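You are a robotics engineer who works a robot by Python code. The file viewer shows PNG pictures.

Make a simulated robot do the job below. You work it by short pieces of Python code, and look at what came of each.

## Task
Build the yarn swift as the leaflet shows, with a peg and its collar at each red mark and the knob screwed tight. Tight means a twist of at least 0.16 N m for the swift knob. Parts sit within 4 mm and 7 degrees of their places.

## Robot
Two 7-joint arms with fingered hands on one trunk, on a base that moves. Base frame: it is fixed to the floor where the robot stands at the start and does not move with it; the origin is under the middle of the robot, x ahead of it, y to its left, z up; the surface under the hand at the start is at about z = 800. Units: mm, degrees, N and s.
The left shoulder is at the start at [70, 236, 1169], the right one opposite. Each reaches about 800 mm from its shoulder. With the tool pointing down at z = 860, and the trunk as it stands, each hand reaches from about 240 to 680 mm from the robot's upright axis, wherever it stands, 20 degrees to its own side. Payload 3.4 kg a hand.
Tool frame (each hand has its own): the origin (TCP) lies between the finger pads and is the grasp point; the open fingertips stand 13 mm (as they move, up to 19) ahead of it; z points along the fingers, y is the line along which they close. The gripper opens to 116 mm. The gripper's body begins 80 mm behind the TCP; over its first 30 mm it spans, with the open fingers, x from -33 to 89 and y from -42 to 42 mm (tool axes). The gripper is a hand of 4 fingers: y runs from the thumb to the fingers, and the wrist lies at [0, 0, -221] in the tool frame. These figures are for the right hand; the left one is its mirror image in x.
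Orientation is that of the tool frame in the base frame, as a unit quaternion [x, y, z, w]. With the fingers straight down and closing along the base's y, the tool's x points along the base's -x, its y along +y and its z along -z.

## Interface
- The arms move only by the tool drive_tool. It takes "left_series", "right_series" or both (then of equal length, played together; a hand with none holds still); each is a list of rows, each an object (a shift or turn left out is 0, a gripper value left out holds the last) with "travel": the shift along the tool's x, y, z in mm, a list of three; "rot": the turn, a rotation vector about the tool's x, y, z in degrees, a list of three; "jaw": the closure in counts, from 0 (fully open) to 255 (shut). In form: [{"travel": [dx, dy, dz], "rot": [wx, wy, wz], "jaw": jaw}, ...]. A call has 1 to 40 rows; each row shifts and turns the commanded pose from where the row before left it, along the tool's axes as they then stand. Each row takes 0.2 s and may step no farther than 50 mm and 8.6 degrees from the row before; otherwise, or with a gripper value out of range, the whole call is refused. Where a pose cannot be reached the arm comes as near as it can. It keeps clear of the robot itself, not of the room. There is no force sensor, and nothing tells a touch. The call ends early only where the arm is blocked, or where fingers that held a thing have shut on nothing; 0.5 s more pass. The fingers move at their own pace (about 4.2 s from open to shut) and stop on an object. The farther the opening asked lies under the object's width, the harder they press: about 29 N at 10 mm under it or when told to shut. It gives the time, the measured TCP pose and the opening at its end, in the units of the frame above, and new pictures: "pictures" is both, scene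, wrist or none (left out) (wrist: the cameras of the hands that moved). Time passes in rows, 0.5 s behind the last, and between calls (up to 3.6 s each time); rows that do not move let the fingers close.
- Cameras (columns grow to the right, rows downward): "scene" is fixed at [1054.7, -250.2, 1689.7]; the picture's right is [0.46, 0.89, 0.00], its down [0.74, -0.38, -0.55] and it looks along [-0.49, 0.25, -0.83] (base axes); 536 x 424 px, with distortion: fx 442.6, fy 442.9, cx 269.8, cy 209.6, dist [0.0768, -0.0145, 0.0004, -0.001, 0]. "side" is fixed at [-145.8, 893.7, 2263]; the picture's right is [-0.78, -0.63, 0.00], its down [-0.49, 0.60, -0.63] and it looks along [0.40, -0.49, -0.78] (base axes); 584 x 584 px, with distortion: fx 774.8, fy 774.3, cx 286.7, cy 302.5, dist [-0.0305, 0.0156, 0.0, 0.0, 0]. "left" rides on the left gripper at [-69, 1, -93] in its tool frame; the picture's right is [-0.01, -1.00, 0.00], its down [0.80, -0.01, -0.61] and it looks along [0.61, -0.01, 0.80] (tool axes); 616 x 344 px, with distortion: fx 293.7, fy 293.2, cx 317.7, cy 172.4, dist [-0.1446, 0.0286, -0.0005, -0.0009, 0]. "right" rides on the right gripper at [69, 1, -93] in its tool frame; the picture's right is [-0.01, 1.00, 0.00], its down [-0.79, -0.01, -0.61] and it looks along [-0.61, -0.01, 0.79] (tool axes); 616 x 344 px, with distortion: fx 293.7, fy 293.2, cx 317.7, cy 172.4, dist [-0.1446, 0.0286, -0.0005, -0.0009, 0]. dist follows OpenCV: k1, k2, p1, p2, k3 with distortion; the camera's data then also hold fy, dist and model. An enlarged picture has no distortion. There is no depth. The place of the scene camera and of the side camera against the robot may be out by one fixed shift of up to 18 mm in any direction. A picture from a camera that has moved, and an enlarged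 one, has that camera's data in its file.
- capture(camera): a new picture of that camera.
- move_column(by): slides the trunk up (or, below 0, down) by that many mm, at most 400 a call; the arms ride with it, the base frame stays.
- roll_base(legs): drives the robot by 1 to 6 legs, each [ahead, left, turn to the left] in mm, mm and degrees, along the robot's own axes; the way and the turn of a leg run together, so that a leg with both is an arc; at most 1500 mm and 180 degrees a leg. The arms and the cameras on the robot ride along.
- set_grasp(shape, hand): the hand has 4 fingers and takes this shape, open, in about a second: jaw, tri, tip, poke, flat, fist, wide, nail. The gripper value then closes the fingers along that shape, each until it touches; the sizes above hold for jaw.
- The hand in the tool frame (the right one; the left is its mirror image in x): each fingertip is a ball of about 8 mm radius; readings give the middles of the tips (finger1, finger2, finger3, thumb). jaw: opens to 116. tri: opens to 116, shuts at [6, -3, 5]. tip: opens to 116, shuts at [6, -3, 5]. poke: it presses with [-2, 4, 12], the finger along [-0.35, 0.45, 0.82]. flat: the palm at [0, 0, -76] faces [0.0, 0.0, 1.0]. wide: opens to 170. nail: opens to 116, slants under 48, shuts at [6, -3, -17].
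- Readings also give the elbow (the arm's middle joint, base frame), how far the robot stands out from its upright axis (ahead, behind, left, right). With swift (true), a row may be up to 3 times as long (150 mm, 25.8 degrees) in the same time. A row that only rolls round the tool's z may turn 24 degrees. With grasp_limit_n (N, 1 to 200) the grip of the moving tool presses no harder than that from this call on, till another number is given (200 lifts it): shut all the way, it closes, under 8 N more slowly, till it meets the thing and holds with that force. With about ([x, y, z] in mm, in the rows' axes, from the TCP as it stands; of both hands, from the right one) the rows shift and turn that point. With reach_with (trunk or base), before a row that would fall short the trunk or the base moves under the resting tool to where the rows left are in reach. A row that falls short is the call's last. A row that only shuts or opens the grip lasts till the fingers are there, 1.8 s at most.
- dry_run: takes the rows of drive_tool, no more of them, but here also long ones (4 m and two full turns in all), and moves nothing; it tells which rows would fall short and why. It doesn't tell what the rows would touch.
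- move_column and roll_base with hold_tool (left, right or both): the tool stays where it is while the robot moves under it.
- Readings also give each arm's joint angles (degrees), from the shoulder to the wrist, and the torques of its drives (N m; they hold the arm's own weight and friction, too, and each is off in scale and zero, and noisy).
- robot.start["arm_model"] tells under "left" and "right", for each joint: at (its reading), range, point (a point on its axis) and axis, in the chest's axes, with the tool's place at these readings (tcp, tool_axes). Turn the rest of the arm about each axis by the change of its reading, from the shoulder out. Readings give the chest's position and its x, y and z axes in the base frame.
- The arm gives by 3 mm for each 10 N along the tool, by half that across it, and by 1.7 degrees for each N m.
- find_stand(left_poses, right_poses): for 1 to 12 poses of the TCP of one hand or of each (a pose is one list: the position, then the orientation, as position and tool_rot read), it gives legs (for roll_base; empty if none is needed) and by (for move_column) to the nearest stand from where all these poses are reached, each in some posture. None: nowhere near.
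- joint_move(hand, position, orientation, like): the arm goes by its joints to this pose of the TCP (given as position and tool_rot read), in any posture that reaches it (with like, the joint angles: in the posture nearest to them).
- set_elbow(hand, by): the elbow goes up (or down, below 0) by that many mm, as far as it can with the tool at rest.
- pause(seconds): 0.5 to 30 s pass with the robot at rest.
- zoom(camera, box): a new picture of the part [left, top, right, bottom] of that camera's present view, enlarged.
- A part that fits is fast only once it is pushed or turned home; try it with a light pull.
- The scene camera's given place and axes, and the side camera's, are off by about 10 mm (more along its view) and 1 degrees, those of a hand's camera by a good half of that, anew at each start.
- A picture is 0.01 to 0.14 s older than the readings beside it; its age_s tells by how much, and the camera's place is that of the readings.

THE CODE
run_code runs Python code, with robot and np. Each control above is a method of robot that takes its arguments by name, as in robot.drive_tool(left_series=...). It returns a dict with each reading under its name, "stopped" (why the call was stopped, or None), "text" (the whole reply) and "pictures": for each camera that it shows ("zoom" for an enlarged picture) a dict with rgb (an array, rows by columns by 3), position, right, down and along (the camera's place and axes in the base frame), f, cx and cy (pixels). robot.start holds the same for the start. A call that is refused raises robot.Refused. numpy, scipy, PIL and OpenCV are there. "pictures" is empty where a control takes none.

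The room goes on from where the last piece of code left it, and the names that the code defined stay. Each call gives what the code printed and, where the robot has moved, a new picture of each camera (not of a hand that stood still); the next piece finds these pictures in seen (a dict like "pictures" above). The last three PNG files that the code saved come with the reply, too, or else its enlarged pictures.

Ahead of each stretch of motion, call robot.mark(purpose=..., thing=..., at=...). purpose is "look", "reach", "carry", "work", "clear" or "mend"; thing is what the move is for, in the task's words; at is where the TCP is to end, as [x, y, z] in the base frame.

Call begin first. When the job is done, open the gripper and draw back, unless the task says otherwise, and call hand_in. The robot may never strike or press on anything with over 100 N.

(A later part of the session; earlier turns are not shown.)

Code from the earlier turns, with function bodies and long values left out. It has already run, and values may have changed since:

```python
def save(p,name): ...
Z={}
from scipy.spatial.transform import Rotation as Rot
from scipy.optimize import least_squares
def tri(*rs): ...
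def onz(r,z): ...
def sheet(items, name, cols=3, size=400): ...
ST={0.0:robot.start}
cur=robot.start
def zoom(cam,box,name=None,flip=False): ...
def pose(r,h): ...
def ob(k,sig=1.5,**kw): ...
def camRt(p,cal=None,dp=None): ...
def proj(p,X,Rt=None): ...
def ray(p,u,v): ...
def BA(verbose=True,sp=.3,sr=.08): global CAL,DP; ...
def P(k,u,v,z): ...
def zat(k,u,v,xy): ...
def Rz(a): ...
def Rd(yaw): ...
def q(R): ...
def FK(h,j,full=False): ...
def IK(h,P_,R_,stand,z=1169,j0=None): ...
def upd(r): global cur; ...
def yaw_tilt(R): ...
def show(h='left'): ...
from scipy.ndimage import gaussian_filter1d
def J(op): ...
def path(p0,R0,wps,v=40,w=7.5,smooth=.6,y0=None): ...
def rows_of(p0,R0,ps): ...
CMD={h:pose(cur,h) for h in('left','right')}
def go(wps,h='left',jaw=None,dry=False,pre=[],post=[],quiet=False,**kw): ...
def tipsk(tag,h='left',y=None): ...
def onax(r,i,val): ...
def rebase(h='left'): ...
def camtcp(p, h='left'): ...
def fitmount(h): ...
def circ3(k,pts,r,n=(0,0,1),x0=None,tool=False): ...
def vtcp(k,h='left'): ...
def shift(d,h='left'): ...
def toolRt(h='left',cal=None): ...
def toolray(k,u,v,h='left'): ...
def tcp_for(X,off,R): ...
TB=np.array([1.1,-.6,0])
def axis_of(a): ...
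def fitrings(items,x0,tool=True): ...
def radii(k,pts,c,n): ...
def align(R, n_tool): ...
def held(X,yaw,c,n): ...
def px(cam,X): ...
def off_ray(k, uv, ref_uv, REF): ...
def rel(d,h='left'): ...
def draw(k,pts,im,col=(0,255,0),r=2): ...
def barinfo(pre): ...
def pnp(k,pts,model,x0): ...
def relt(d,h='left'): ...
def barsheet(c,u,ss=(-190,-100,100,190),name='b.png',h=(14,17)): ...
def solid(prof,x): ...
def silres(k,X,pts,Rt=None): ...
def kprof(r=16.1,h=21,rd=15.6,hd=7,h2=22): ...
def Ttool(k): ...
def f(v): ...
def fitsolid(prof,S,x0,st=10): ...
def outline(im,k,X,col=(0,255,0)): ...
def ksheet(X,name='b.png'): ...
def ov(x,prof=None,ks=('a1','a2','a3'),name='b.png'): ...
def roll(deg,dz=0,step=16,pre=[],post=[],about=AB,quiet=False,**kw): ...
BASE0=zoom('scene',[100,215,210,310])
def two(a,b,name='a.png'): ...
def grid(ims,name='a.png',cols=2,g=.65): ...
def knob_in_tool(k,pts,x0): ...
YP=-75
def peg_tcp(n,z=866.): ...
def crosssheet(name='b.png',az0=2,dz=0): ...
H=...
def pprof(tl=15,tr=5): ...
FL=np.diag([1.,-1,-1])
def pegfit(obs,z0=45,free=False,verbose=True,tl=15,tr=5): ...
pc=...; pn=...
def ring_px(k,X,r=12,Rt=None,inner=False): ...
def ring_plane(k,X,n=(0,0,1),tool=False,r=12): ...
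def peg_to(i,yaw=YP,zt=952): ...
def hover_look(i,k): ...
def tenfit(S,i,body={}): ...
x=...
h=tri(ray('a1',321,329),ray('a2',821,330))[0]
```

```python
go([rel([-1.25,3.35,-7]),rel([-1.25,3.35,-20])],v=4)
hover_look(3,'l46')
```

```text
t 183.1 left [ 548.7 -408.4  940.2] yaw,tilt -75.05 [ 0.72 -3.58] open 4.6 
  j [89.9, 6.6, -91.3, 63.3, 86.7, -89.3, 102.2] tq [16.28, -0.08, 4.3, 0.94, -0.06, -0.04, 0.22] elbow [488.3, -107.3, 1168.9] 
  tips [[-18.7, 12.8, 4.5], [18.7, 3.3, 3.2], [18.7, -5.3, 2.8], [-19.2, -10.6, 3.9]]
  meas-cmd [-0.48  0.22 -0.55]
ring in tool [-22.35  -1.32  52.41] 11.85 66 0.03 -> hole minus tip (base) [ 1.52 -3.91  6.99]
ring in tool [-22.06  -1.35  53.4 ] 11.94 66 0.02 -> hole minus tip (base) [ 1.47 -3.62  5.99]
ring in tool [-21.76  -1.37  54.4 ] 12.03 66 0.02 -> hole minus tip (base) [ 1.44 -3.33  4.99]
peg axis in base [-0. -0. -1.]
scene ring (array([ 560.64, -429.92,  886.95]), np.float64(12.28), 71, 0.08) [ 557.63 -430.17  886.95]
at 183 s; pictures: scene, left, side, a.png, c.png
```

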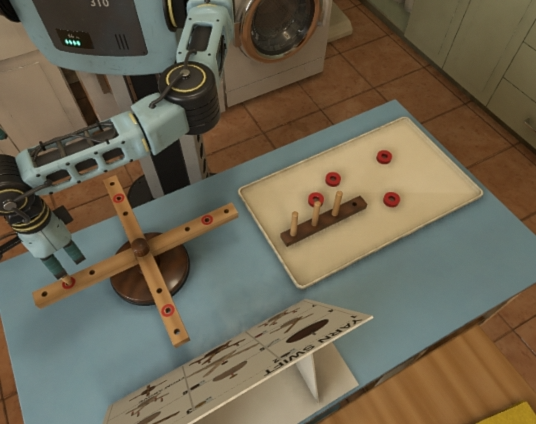

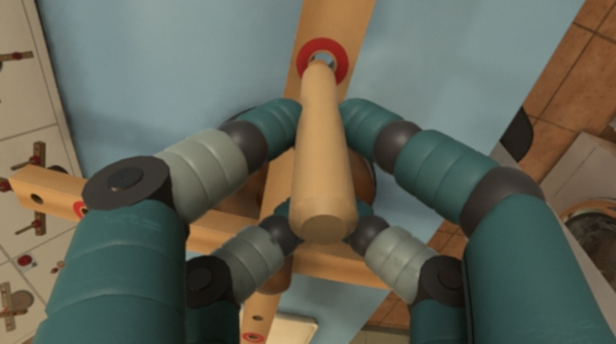

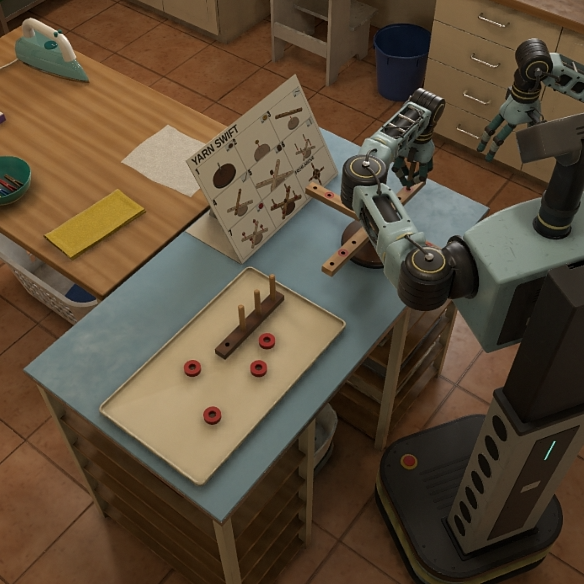

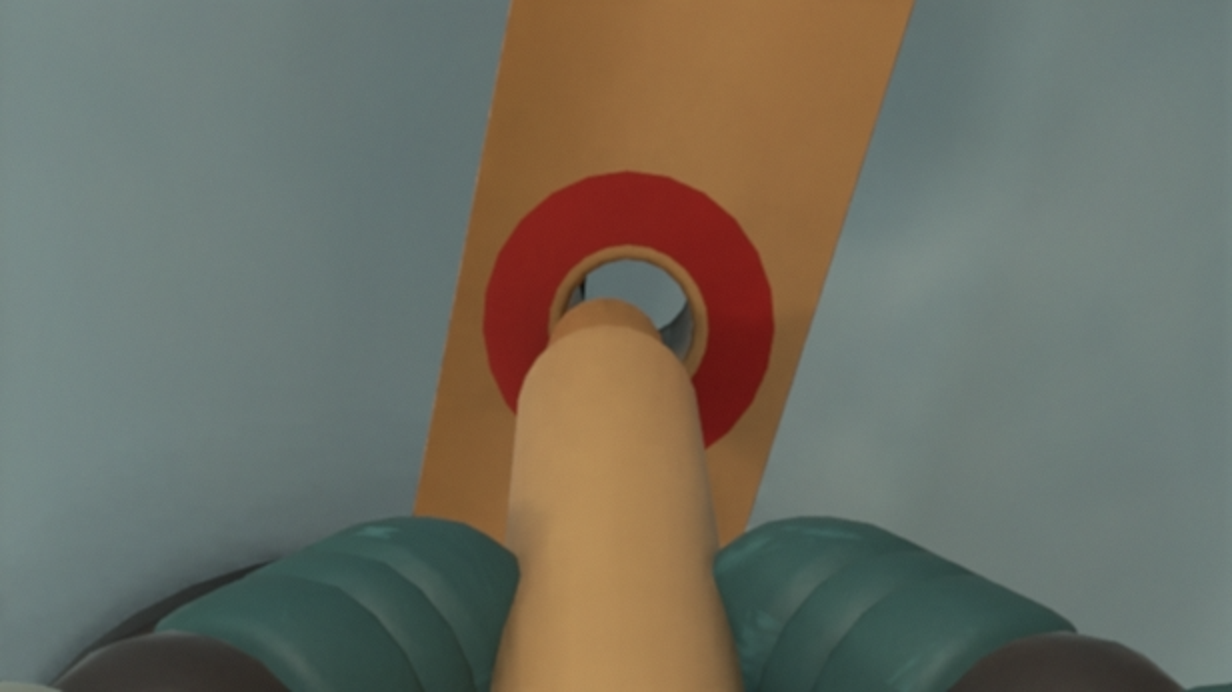

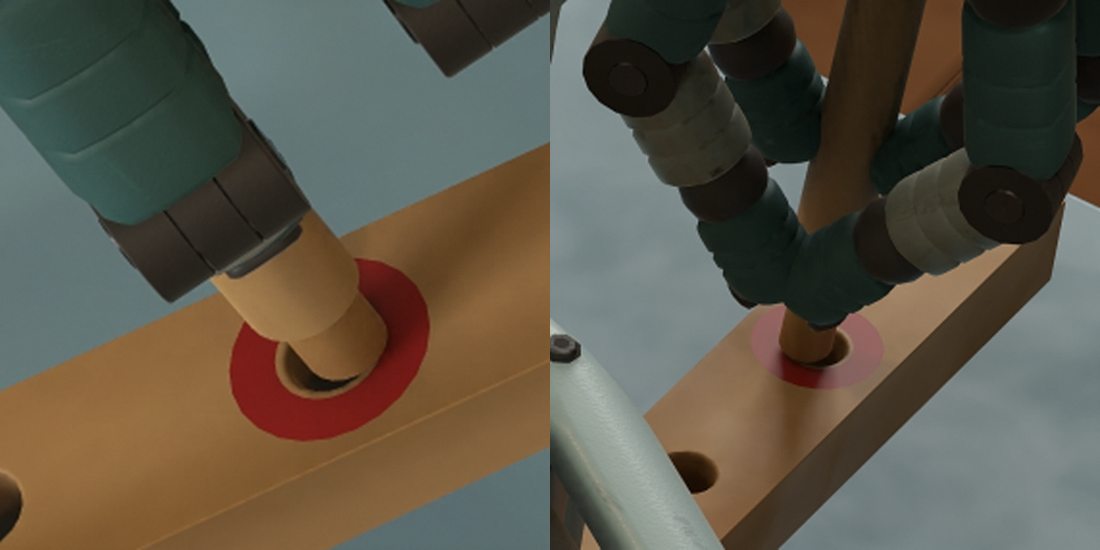

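```python
h=tri(ray('a1',330,349),ray('a2',817,346)); print(h)
pr=pprof(15.7,5); x0=np.r_[H[3]+[0,0,12],0,0]
S={'a1':[(295,352),(312,373),(340,381),(370,366),(387,337),(375,310)],'a2':[(783,320),(779,345),(805,364),(833,350)]}; Bd={'a1':[(222,292),(255,333),(290,341),(358,268),(325,225)],'a2':[(800,210),(815,150),(840,30),(920,20),(903,100)]}
s=least_squares(lambda v:np.concatenate([silres(k,solid(pr['ten'],x0+v),S[k]) for k in S]+[silres(k,solid(pr['body'],x0+v),Bd[k]) for k in Bd]),np.zeros(5)+1e-3,x_scale=1); x=s.x+x0; print(x,x[:3]-15.7*axis_of(x[3:]),s.fun.round(1))
crosssheet()
Z['l47']=zoom('left',[200,20,440,280],'a.png')
B2=zoom('scene',[100,215,210,310]); grid([BASE0['rgb'],B2['rgb']],'c.png',2,.55)
```

```text
(array([ 558.19, -430.65,  882.54]), [np.float64(0.2), np.float64(0.2)])
[ 558.5  -428.64  898.45    0.53   -3.29] [ 559.4  -428.49  882.78] [ 0.1  0.2 -0.1 -0.3 -0.1  0.1  0.4  0.4  0.3 -0.  -0.1  0.2 -0.2  0.  -0.1 -0.2 -0.4 -0.  -0.3 -0. ]
at 183 s; pictures: b.png, a.png, c.png
```

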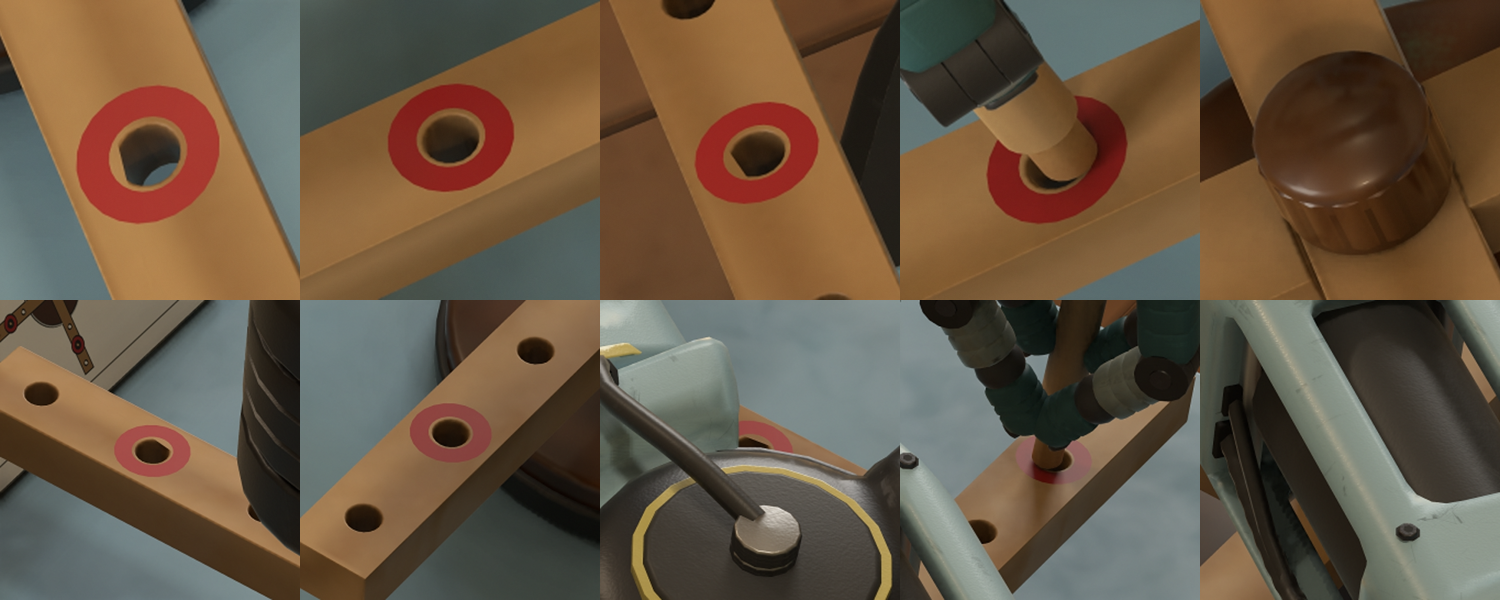

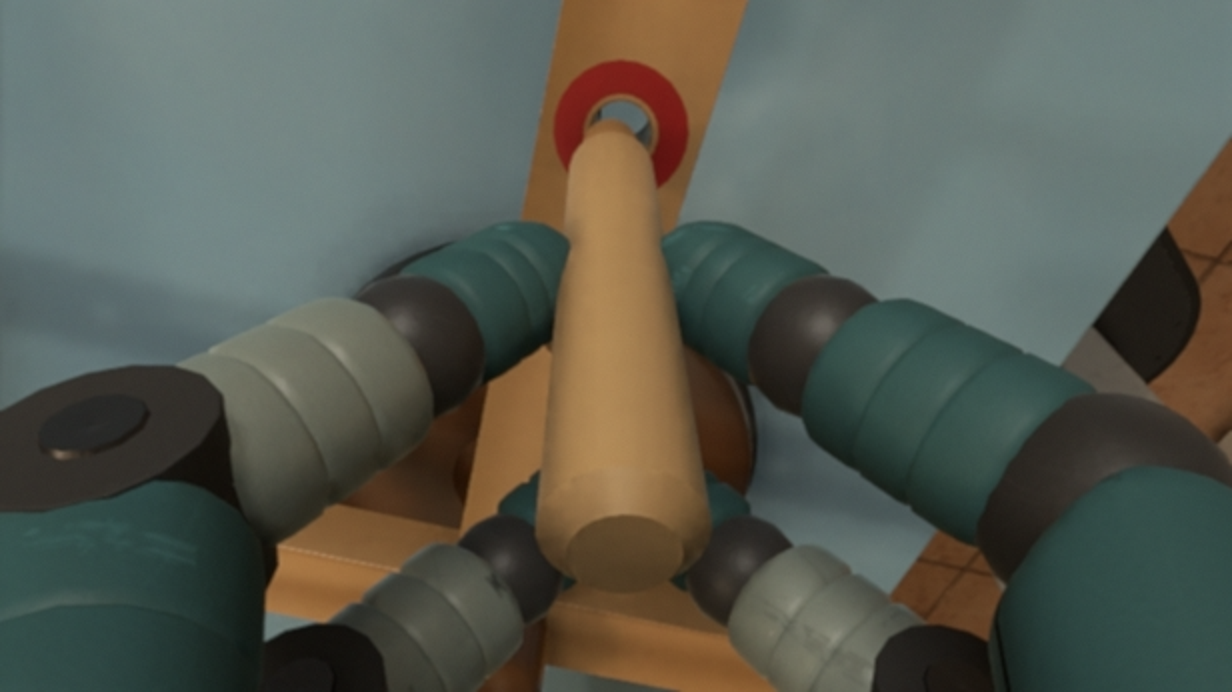

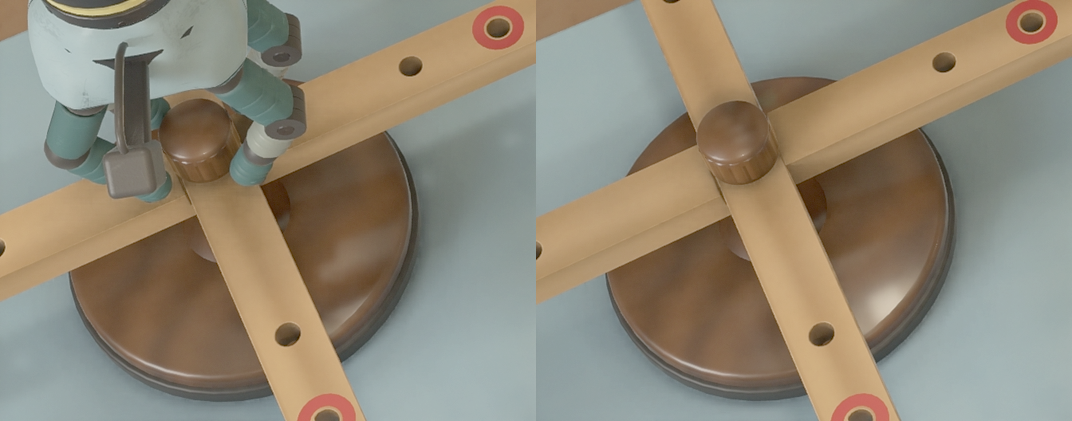

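```python
pc,pn=pegfit([('l47','body',[(569,170),(567,215),(553,345),(545,430),(539,485),(536,522),(565,574),(625,591),(680,574),(711,522),(703,465),(688,360),(662,215),(655,170),(610,131)]),('l47','ten',[(608,119),(585,135),(633,134)]),('l47','topc',(625,552))])
def retarget(dtip,frac=1):
    # new commanded pose: peg upright, tenon tip shifted by dtip
    p,R=CMD['left']; Rm=pose(cur,'left')[1]; R2=align(Rm,pn)@Rm.T@R; t=pc-TB+15.7*pn
    if np.degrees(Rot.from_matrix(R2@R.T).magnitude())<.6: R2=R
    return (p+R@t+np.array(dtip,float)-R2@t,R2)
robot.mark(purpose='mend',thing='peg',at=list(retarget([-1.5,-1.6,7.5])[0]))
go([rel([0,0,6.5]),retarget([-1.5,-1.6,7.5])],v=4,w=2,post=[{}])
hover_look(3,'l48')
```

```text
shoulder [-18.67   0.42  42.64] axis [0. 0. 1.] tilt [-0.1  -0.25] rest [-0.   -0.   -0.    0.   -0.01] 
 sd [0.12 0.08 0.24 0.07 0.16 1.   1.   1.   0.05 0.05] 
 res [ 0.6 -1.5 -0.2 -0.4  0.2 -0.3  2.1 -2.2  1.6 -1.6 -0.5  2.1  1.2  1.8 -0.3  0.3  0.8 -1.8  0.1  1.5 -0.  -0.  -0.   0.  -0.1]
t 184.5 left [ 552.  -408.9  946.3] yaw,tilt -74.89 [ 0.09 -0.07] open 4.6 
  j [89.5, 6.5, -89.3, 60.4, 89.0, -90.2, 99.3] tq [18.75, -0.64, 5.57, 0.37, 0.02, -0.04, 0.13] elbow [491.1, -110.2, 1167.0] 
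  tips [[-18.7, 12.8, 4.5], [18.7, 3.3, 3.2], [18.7, -5.3, 2.8], [-19.2, -10.6, 3.9]]
  meas-cmd [ 0.65  0.32 -2.14]
ring in tool [-19.38   0.41  58.33] 12.28 66 0.02 -> hole minus tip (base) [ 0.18 -0.76  0.31]
ring in tool [-19.07   0.4   59.33] 12.35 66 0.05 -> hole minus tip (base) [ 0.08 -0.47 -0.69]
ring in tool [-18.78   0.38  60.33] 12.44 66 0.04 -> hole minus tip (base) [-0.01 -0.18 -1.69]
peg axis in base [ 0.    0.01 -1.  ]
scene ring (array([ 557.56, -430.2 ,  886.95]), np.float64(12.39), 71, 0.04) [ 557.63 -430.17  886.95]
at 185 s; pictures: scene, left, side, a.png, c.png
```

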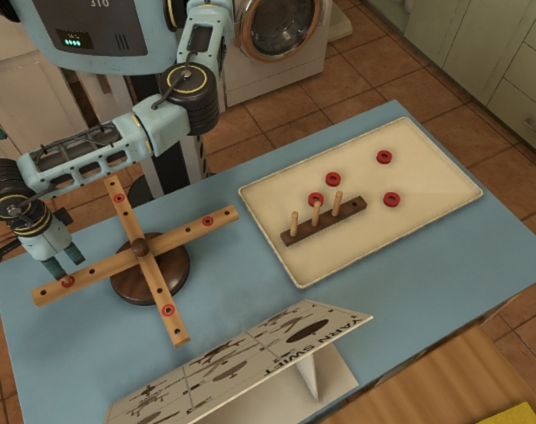

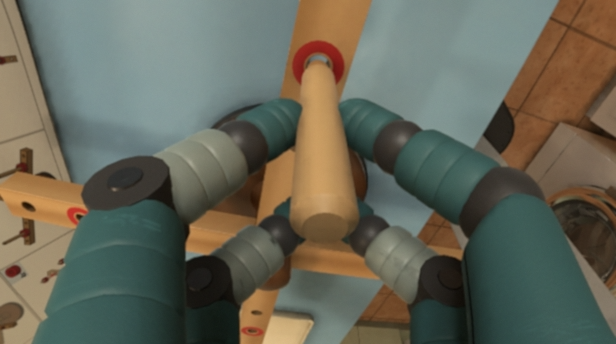

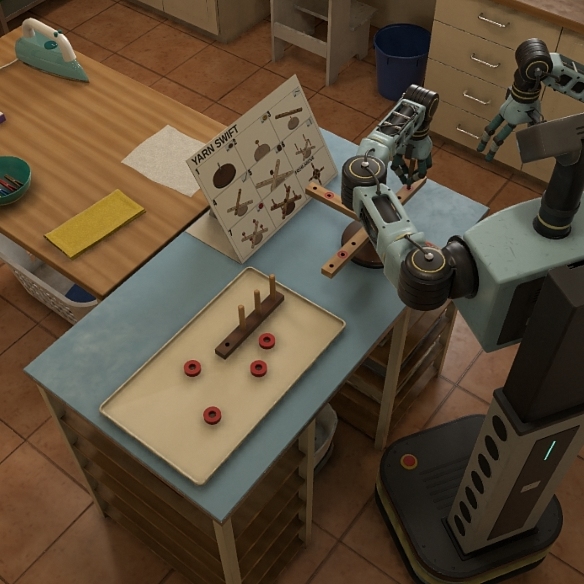

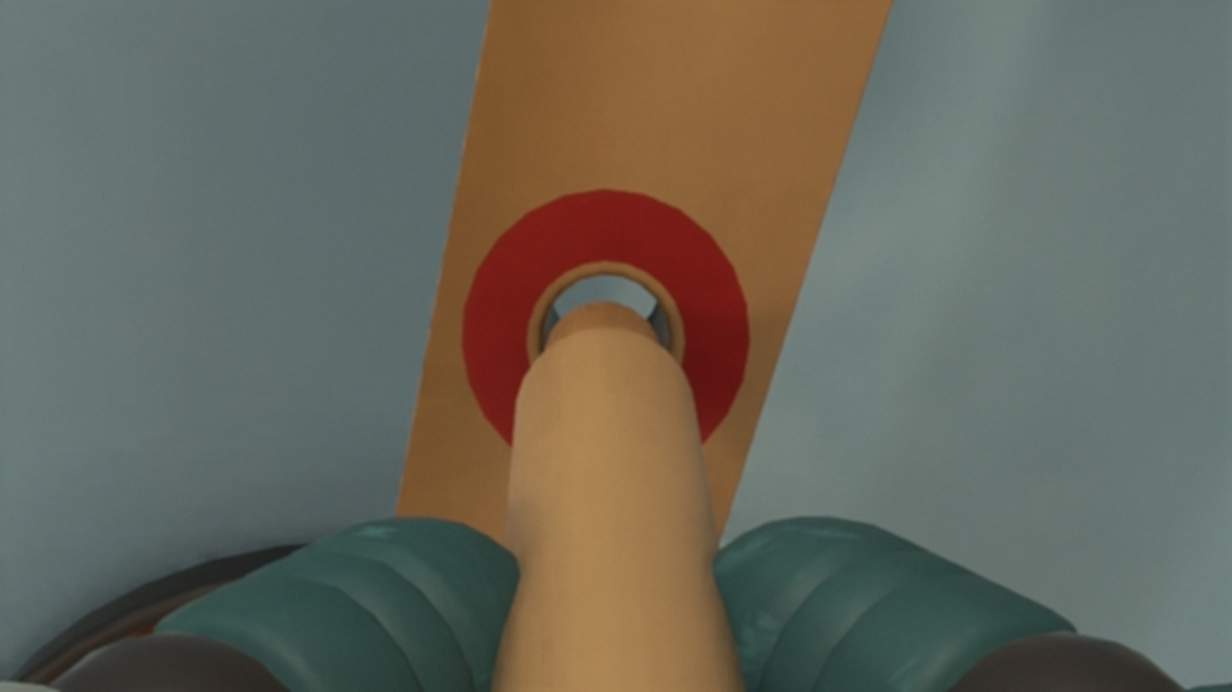

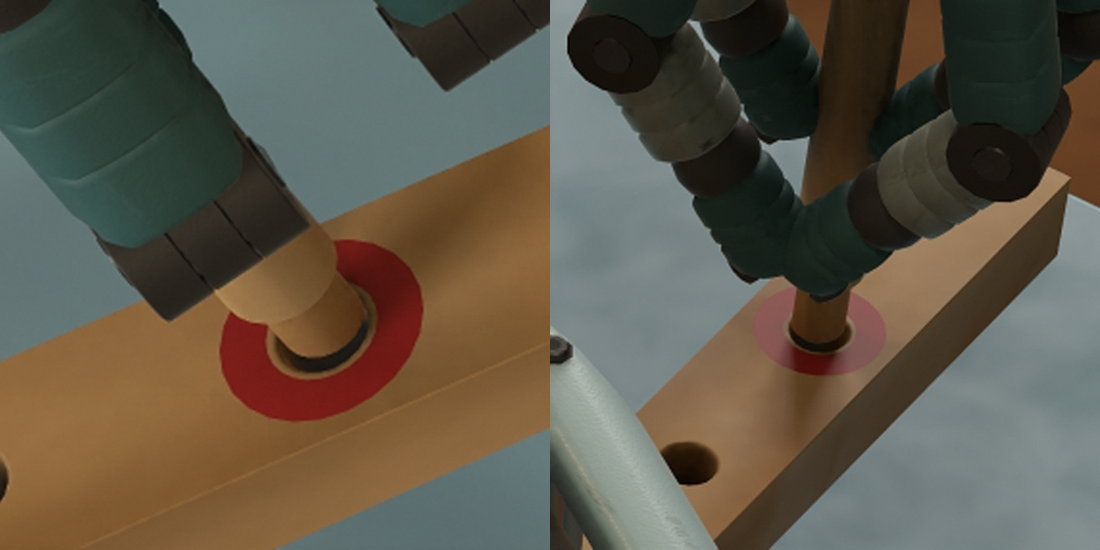

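```python
robot.mark(purpose='carry',thing='peg',at=list(rel([0,0,-17])[0]))
go([rel([0,-.4,-3]),rel([0,-.4,-8])],v=2.5)
hover_look(3,'l49')
```

```text
t 185.9 left [ 551.1 -411.3  939.1] yaw,tilt -74.89 [ 0.02 -0.16] open 4.6 
  j [88.7, 6.3, -89.5, 60.0, 88.5, -89.6, 99.1] tq [18.34, -0.8, 5.18, 0.28, -0.05, 0.08, 0.14] elbow [486.3, -108.6, 1163.4] 
  tips [[-18.7, 12.8, 4.5], [18.7, 3.3, 3.2], [18.7, -5.3, 2.8], [-19.2, -10.6, 3.9]]
  meas-cmd [-0.25 -1.68 -1.34]
ring in tool [-18.66   0.5   51.16] 12.29 66 0.01 -> hole minus tip (base) [ 0.05 -0.04  7.48]
ring in tool [-18.34   0.49  52.16] 12.38 66 0.02 -> hole minus tip (base) [-0.04  0.26  6.48]
ring in tool [-18.01   0.47  53.16] 12.47 66 0.04 -> hole minus tip (base) [-0.14  0.58  5.48]
peg axis in base [ 0.  0. -1.]
scene ring (array([ 558.07, -430.18,  886.95]), np.float64(12.39), 70, 0.03) [ 557.63 -430.17  886.95]
at 186 s; pictures: scene, left, side, a.png, c.png
```

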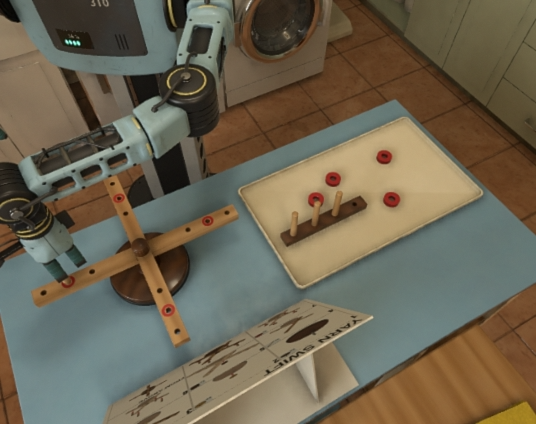

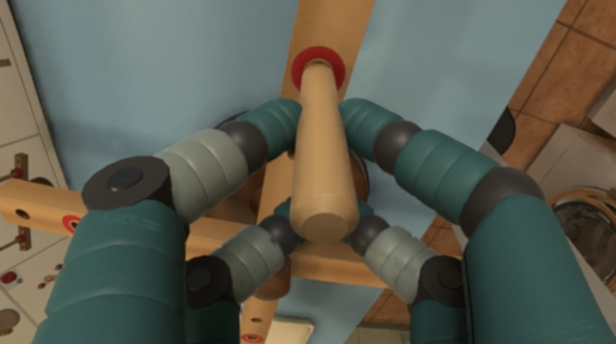

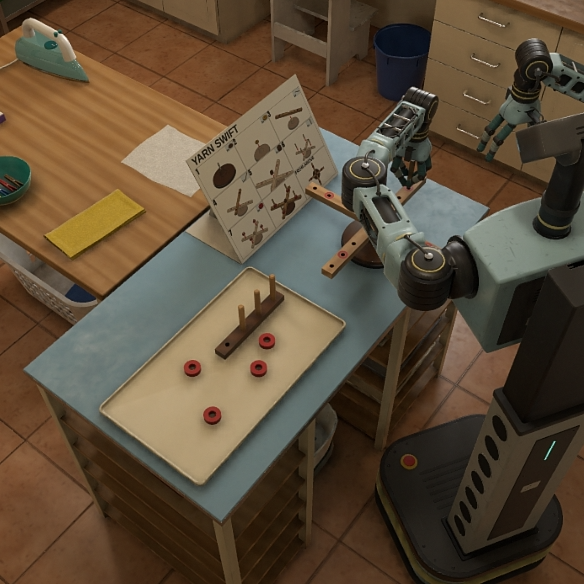

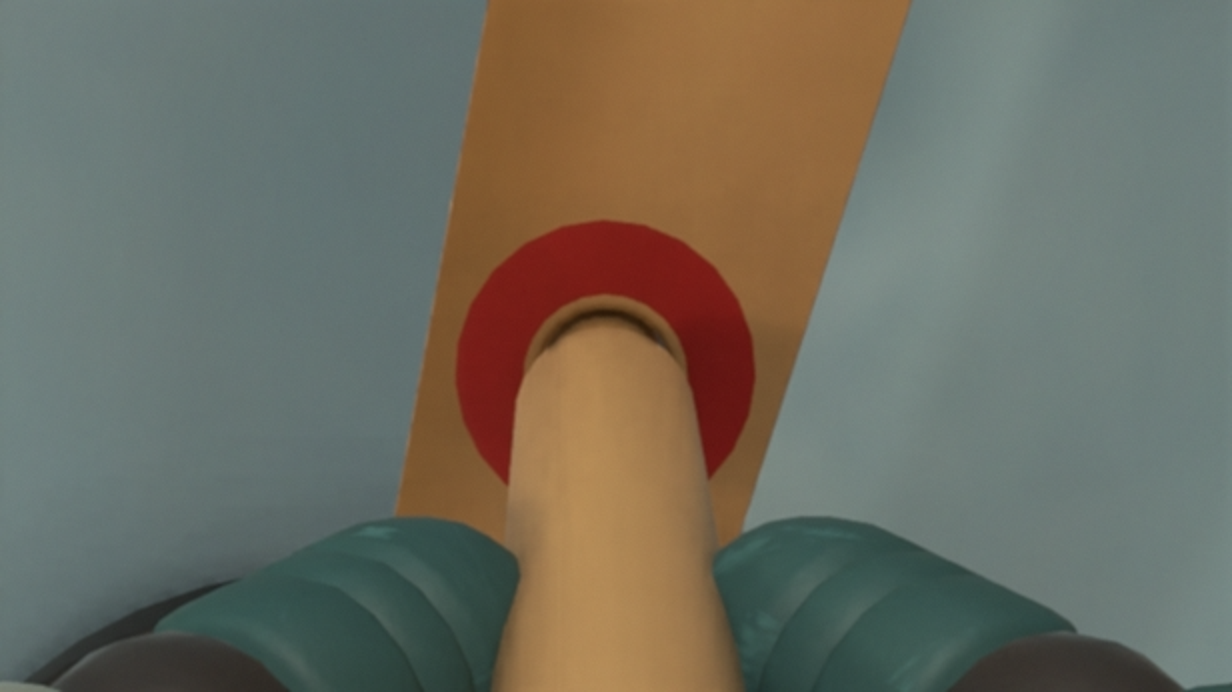

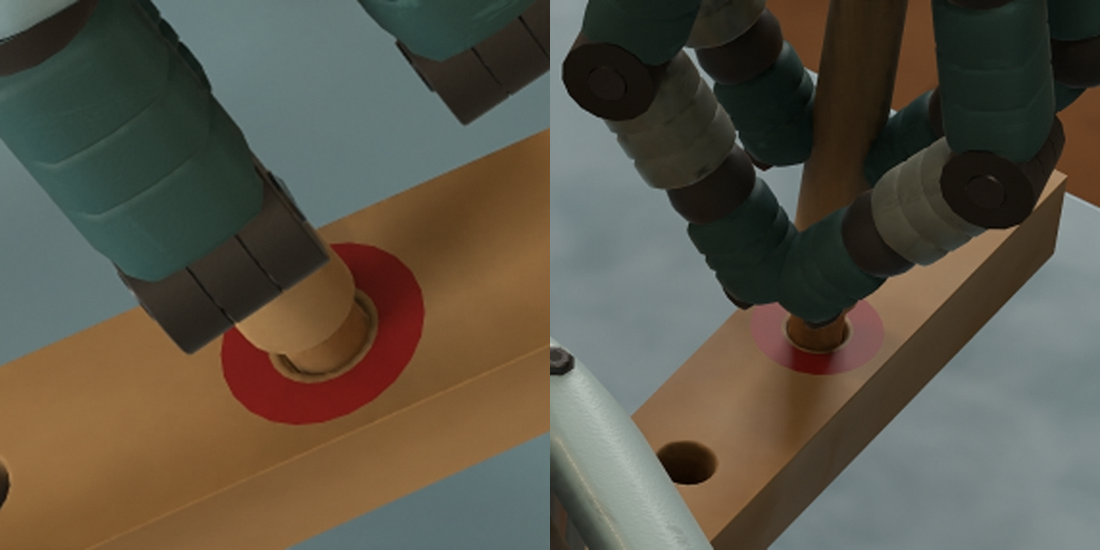

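```python
robot.mark(purpose='work',thing='peg',at=list(rel([0,0,-13])[0]))
go([rel([0,0,-13])],v=3.5)
hover_look(3,'l50')
```

```text
t 187.3 left [ 551.1 -410.6  926.1] yaw,tilt -74.89 [ 0.02 -0.16] open 4.6 
  j [87.4, 6.3, -89.9, 59.9, 87.7, -88.5, 99.1] tq [17.79, -0.52, 5.0, 0.73, -0.08, 0.04, 0.13] elbow [489.9, -109.0, 1164.2] 
  tips [[-18.7, 12.8, 4.5], [18.7, 3.3, 3.2], [18.7, -5.3, 2.8], [-19.2, -10.6, 3.9]]
  meas-cmd [-0.25 -0.98 -1.34]
ring in tool [-20.39   0.66  38.16] 11.95 67 0.04 -> hole minus tip (base) [ 0.62 -1.68 20.48]
ring in tool [-20.06   0.64  39.16] 12.05 67 0.05 -> hole minus tip (base) [ 0.52 -1.37 19.48]
ring in tool [-19.72   0.63  40.16] 12.15 67 0.05 -> hole minus tip (base) [ 0.42 -1.04 18.48]
peg axis in base [ 0.  0. -1.]
scene ring (array([ 559.68, -429.99,  886.95]), np.float64(12.38), 60, 0.04) [ 557.63 -430.17  886.95]
at 187 s; pictures: scene, left, side, a.png, c.png
```

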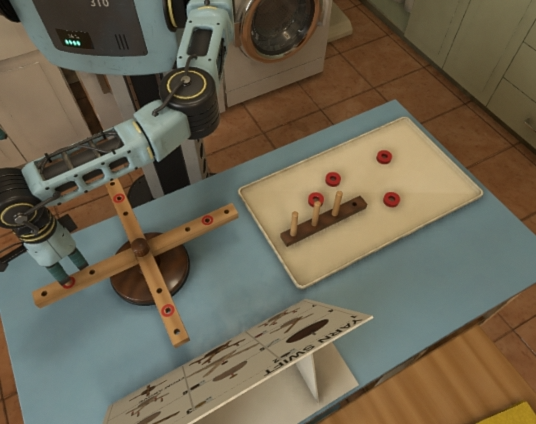

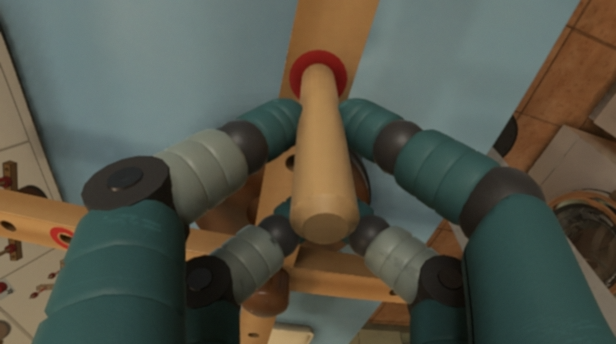

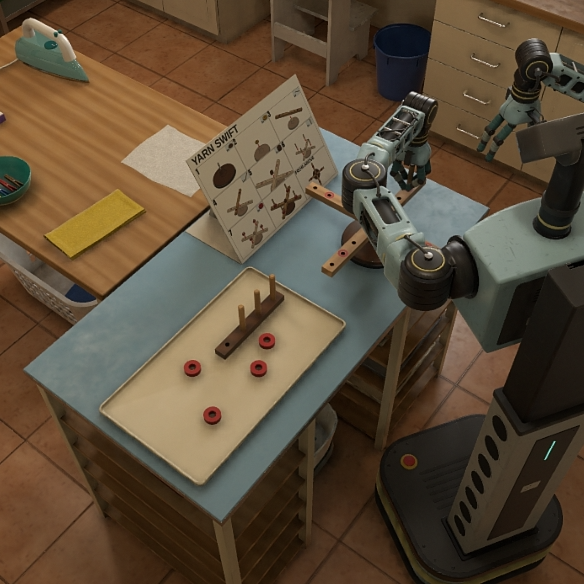

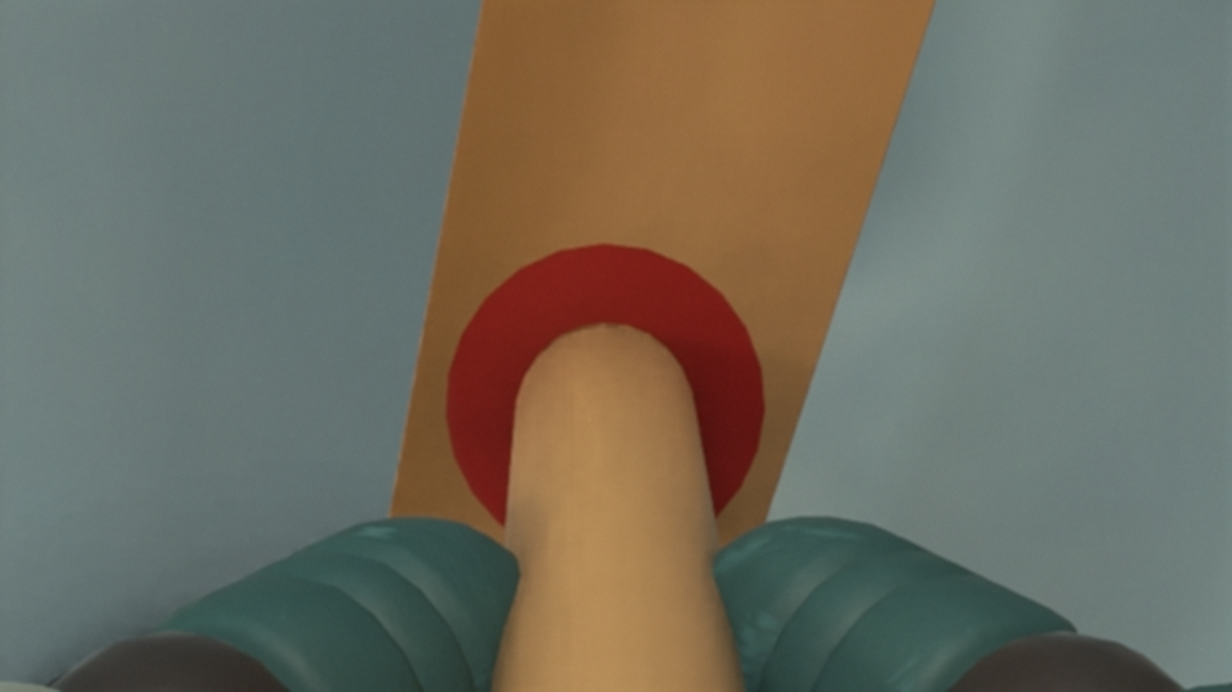

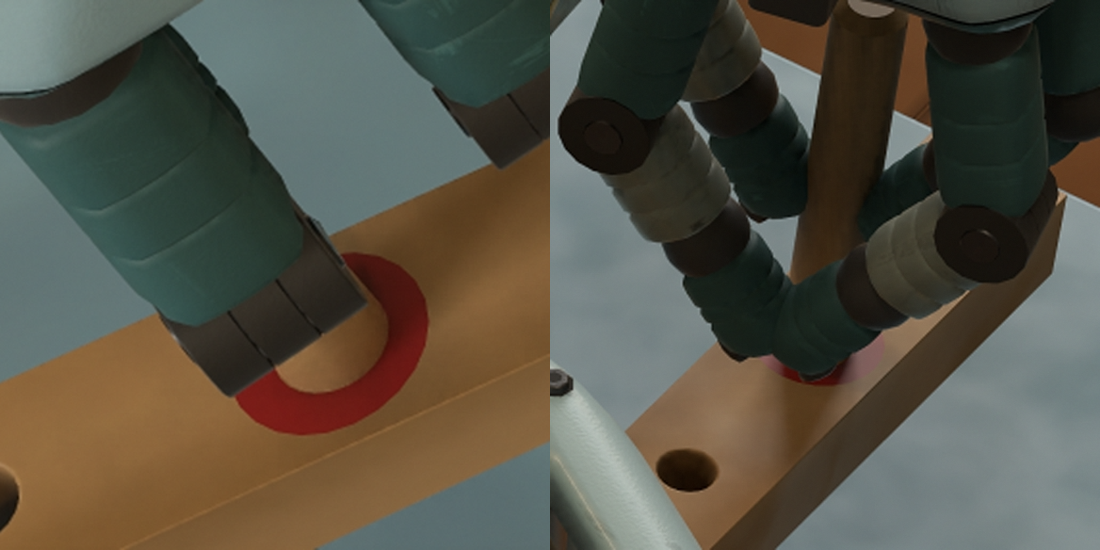

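```python
def ringz(k,i,guess=None):
    # ring's place in the tool frame, depth from its known radius
    P_,R=pose(cur,'left'); up=R.T@[0,0,-1]; Xt=R.T@(H[i]-P_)+TB if guess is None else guess
    c,r,n_,e=ring_plane(k,Xt,up,True); o=toolRt()[1]; c=o+(c-o)*12.39/r
    c,r,n_,e=ring_plane(k,c,up,True); return o+(c-o)*12.39/r,n_,e
go([rel([0,-.3,-3.5])],v=2)
Z['x']=zoom('left',[265,10,375,130]); print(ringz('x',3),pc); X=H[3]+[0,0,15]; sheet([('a1','scene',px('scene',X),18),('a2','side',px('side',X),20)],'b.png',2,400); print(ring_plane('a1',H[3]+[3,0,0]))
go([rel([0,.3,10])],v=4)
Z['x']=zoom('left',[265,10,375,130]); print(ringz('x',3),pc); sheet([('a1','scene',px('scene',X),18),('a2','side',px('side',X),20)],'c.png',2,400); print(ring_plane('a1',H[3]))
```

```text
t 188.1 left [ 552.5 -411.4  925.2] yaw,tilt -75.05 [ 0.02 -0.16] open 4.7 
  j [87.3, 6.3, -90.0, 59.7, 87.6, -88.2, 99.0] tq [16.18, -0.74, 4.25, 0.69, -0.11, -0.06, 0.11] elbow [489.3, -112.0, 1159.3] 
  tips [[-19.3, 11.7, 4.3], [18.7, 3.3, 3.2], [18.7, -5.3, 2.8], [-19.2, -10.6, 3.9]]
  meas-cmd [ 1.15 -1.48  1.26]
(array([-18.96,   0.58,  42.22]), 67, 0.02) [-18.67   0.42  42.64]
(array([ 560.84, -429.91,  886.95]), np.float64(12.39), 58, 0.03)
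t 189.3 left [ 553.1 -411.1  933.3] yaw,tilt -75.05 [ 0.09 -0.07] open 4.6 
  j [87.9, 6.2, -89.4, 59.6, 87.8, -89.1, 98.9] tq [19.37, -0.94, 5.25, 0.54, -0.02, -0.05, 0.17] elbow [487.8, -111.1, 1161.3] 
  tips [[-18.9, 12.9, 3.9], [18.7, 3.3, 3.2], [18.7, -5.3, 2.8], [-19.2, -10.6, 3.9]]
  meas-cmd [ 1.75 -1.48 -0.64]
(array([-17.92,   0.49,  45.11]), 66, 0.01) [-18.67   0.42  42.64]
(array([ 558.64, -430.09,  886.95]), np.float64(12.41), 63, 0.03)
at 189 s; pictures: scene, left, side, b.png, c.png
```

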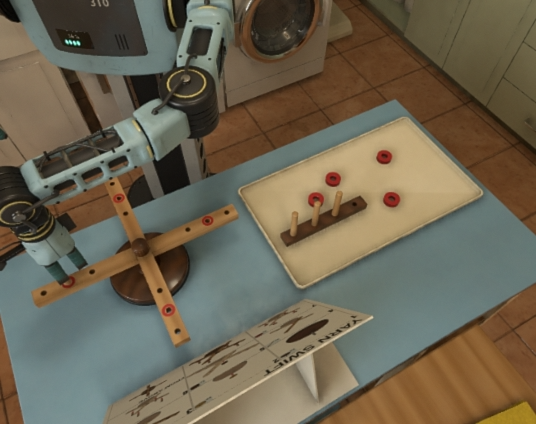

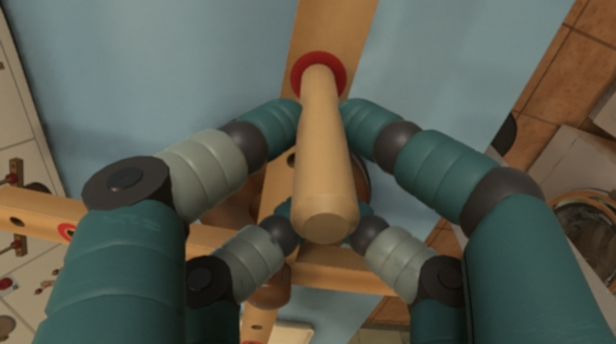

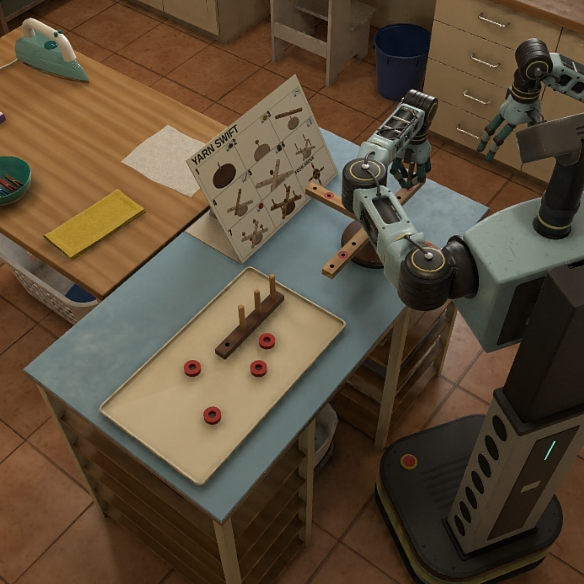

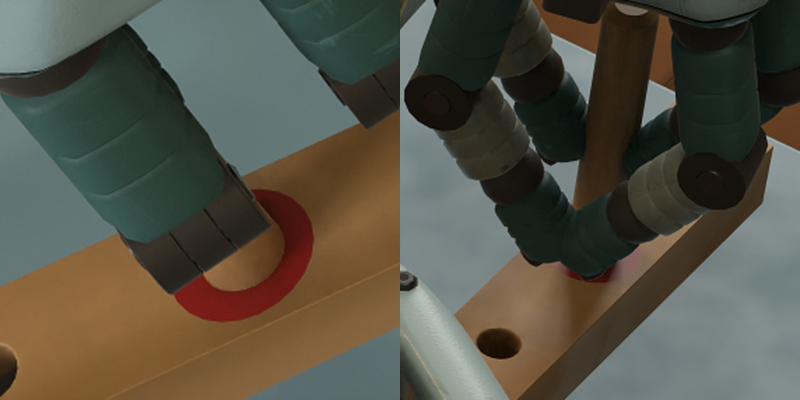

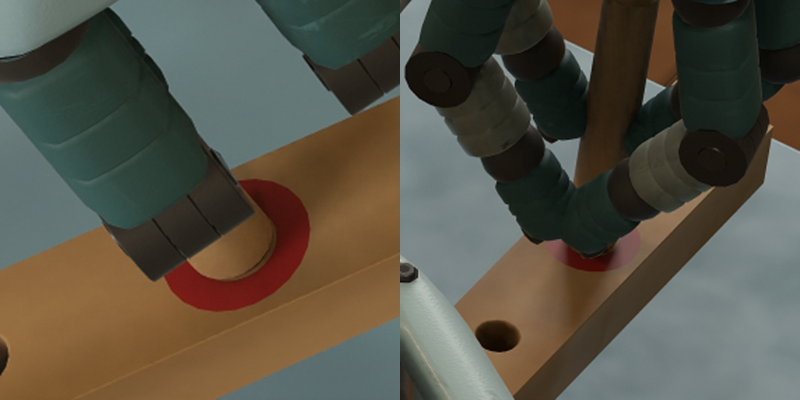

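```python
go([rel([0,0,-3.5])],v=3,post=[{}],quiet=True)
robot.mark(purpose='clear',thing='peg',at=list(rel([-10,40,15])[0]))
go([],post=[{'jaw':J(28)}],quiet=True)
OFFT=np.array([-1.7,.2,-1.5])
def fetch_peg(n,via,k):
    G=peg_tcp(n)-OFFT
    robot.mark(purpose='reach',thing='peg',at=list(G+OFFT))
    go(via+[([G[0],G[1]-5,940],YP),(G,YP,18)],smooth=.8)
    Z[k]=zoom('left',[200,20,440,280],'a.png')
fetch_peg('p3',[rel([-10,40,15])+(20,),([575,-100,960],YP)],'l51')
crosssheet()
```

```text
t 196.9 left [619.1 158.6 864.9] yaw,tilt -75.05 [ 0.09 -0.07] open 28.7 
  j [83.4, 104.8, -99.2, 105.0, 87.5, -74.4, 45.9] tq [3.72, 0.97, 6.14, 0.87, -0.05, -0.03, 0.17] elbow [352.1, 286.0, 1166.8] 
  tips [[-18.3, 23.0, 4.0], [19.6, 21.7, 4.5], [18.2, -22.0, 5.3], [-19.4, -23.2, 4.5]]
  meas-cmd [-1.65 -1.14 -2.6 ]
at 197 s; pictures: scene, left, side, a.png, b.png
```

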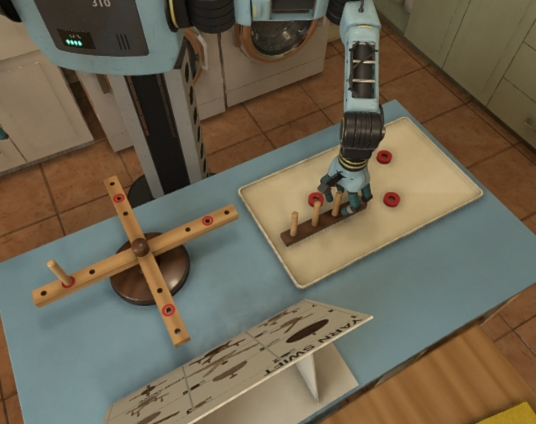

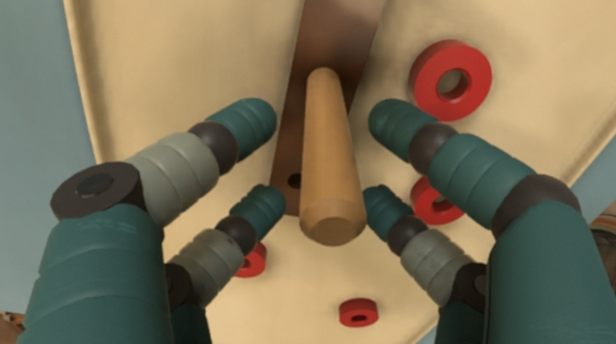

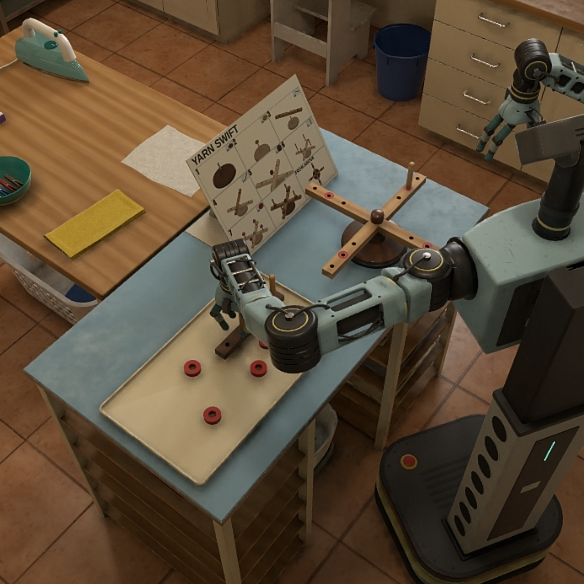

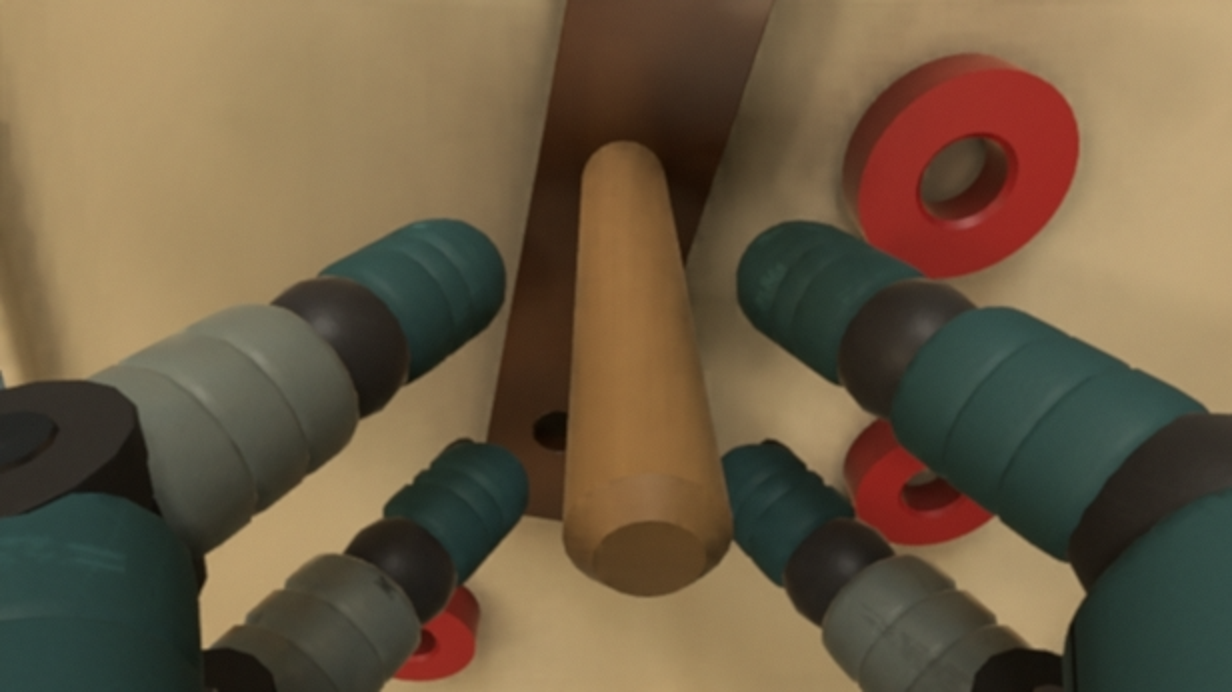

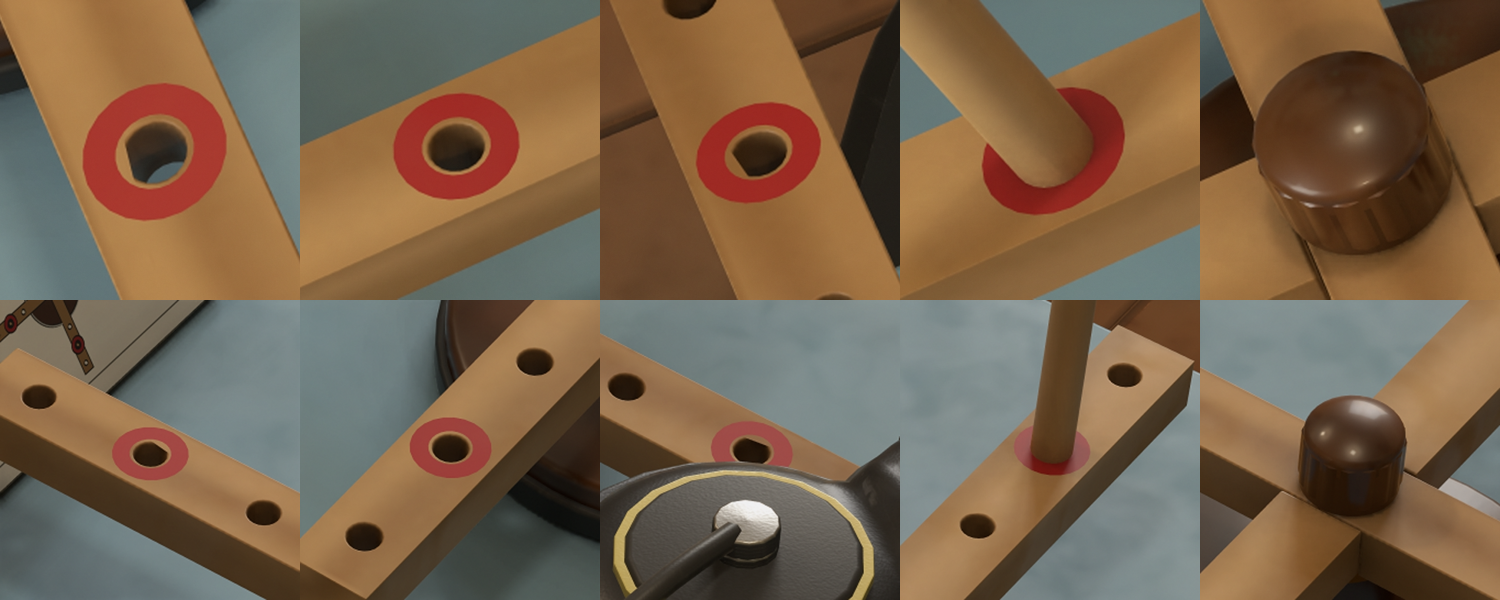

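```python
H=[tri(ray(f'e{i}',*a),ray(f'f{i}',*b))[0] for i,(a,b) in enumerate([((154.5,152),(150,453.5)),((456,146.5),(450.5,448)),((758.5,152.5),(751.5,448.5)),((1053.5,150.5),(1052,449))])]; print(np.array(H))
def grab_peg(k,uv,i,k2):
    c=onax(toolray(k,*uv),2,pose(cur,'left')[0][2]-906.5)-TB; d=np.array([c[0]+19,c[1]-.6,0]); print(c,d)
    go([relt(d)] if np.linalg.norm(d)>.8 else [],post=[{'jaw':255},{}],grasp_limit_n=22,quiet=True)
    robot.mark(purpose='carry',thing='peg',at=list(tcp_for([*H[i][:2],930],[-19,0,0],Rd(YP))))
    go([rel([0,0,30])],v=9)
    Z[k2]=zoom('left',[200,20,440,280],'a.png')
grab_peg('l51',(649,556),0,'l52')
```

```text
[[ 699.96 -279.63  886.9 ]
 [ 549.75 -139.34  887.34]
 [ 409.87 -289.31  888.04]
 [ 558.88 -429.92  887.04]]
[-19.17  -1.03 -41.6 ] [-0.17 -1.63  0.  ]
t 201.0 left [618.  158.6 895.5] yaw,tilt -75.05 [0. 0.] open 5.7 
  j [84.4, 106.6, -94.9, 107.0, 88.5, -79.6, 45.9] tq [4.69, 0.66, 6.38, 0.94, 0.01, -0.1, 0.2] elbow [347.2, 286.4, 1172.4] 
  tips [[-19.4, 14.9, 4.3], [19.5, 4.2, 3.3], [18.3, -5.1, 3.4], [-18.9, -8.6, 3.2]]
  meas-cmd [-1.23 -0.55 -2.  ]
at 201 s; pictures: scene, left, side, a.png
```

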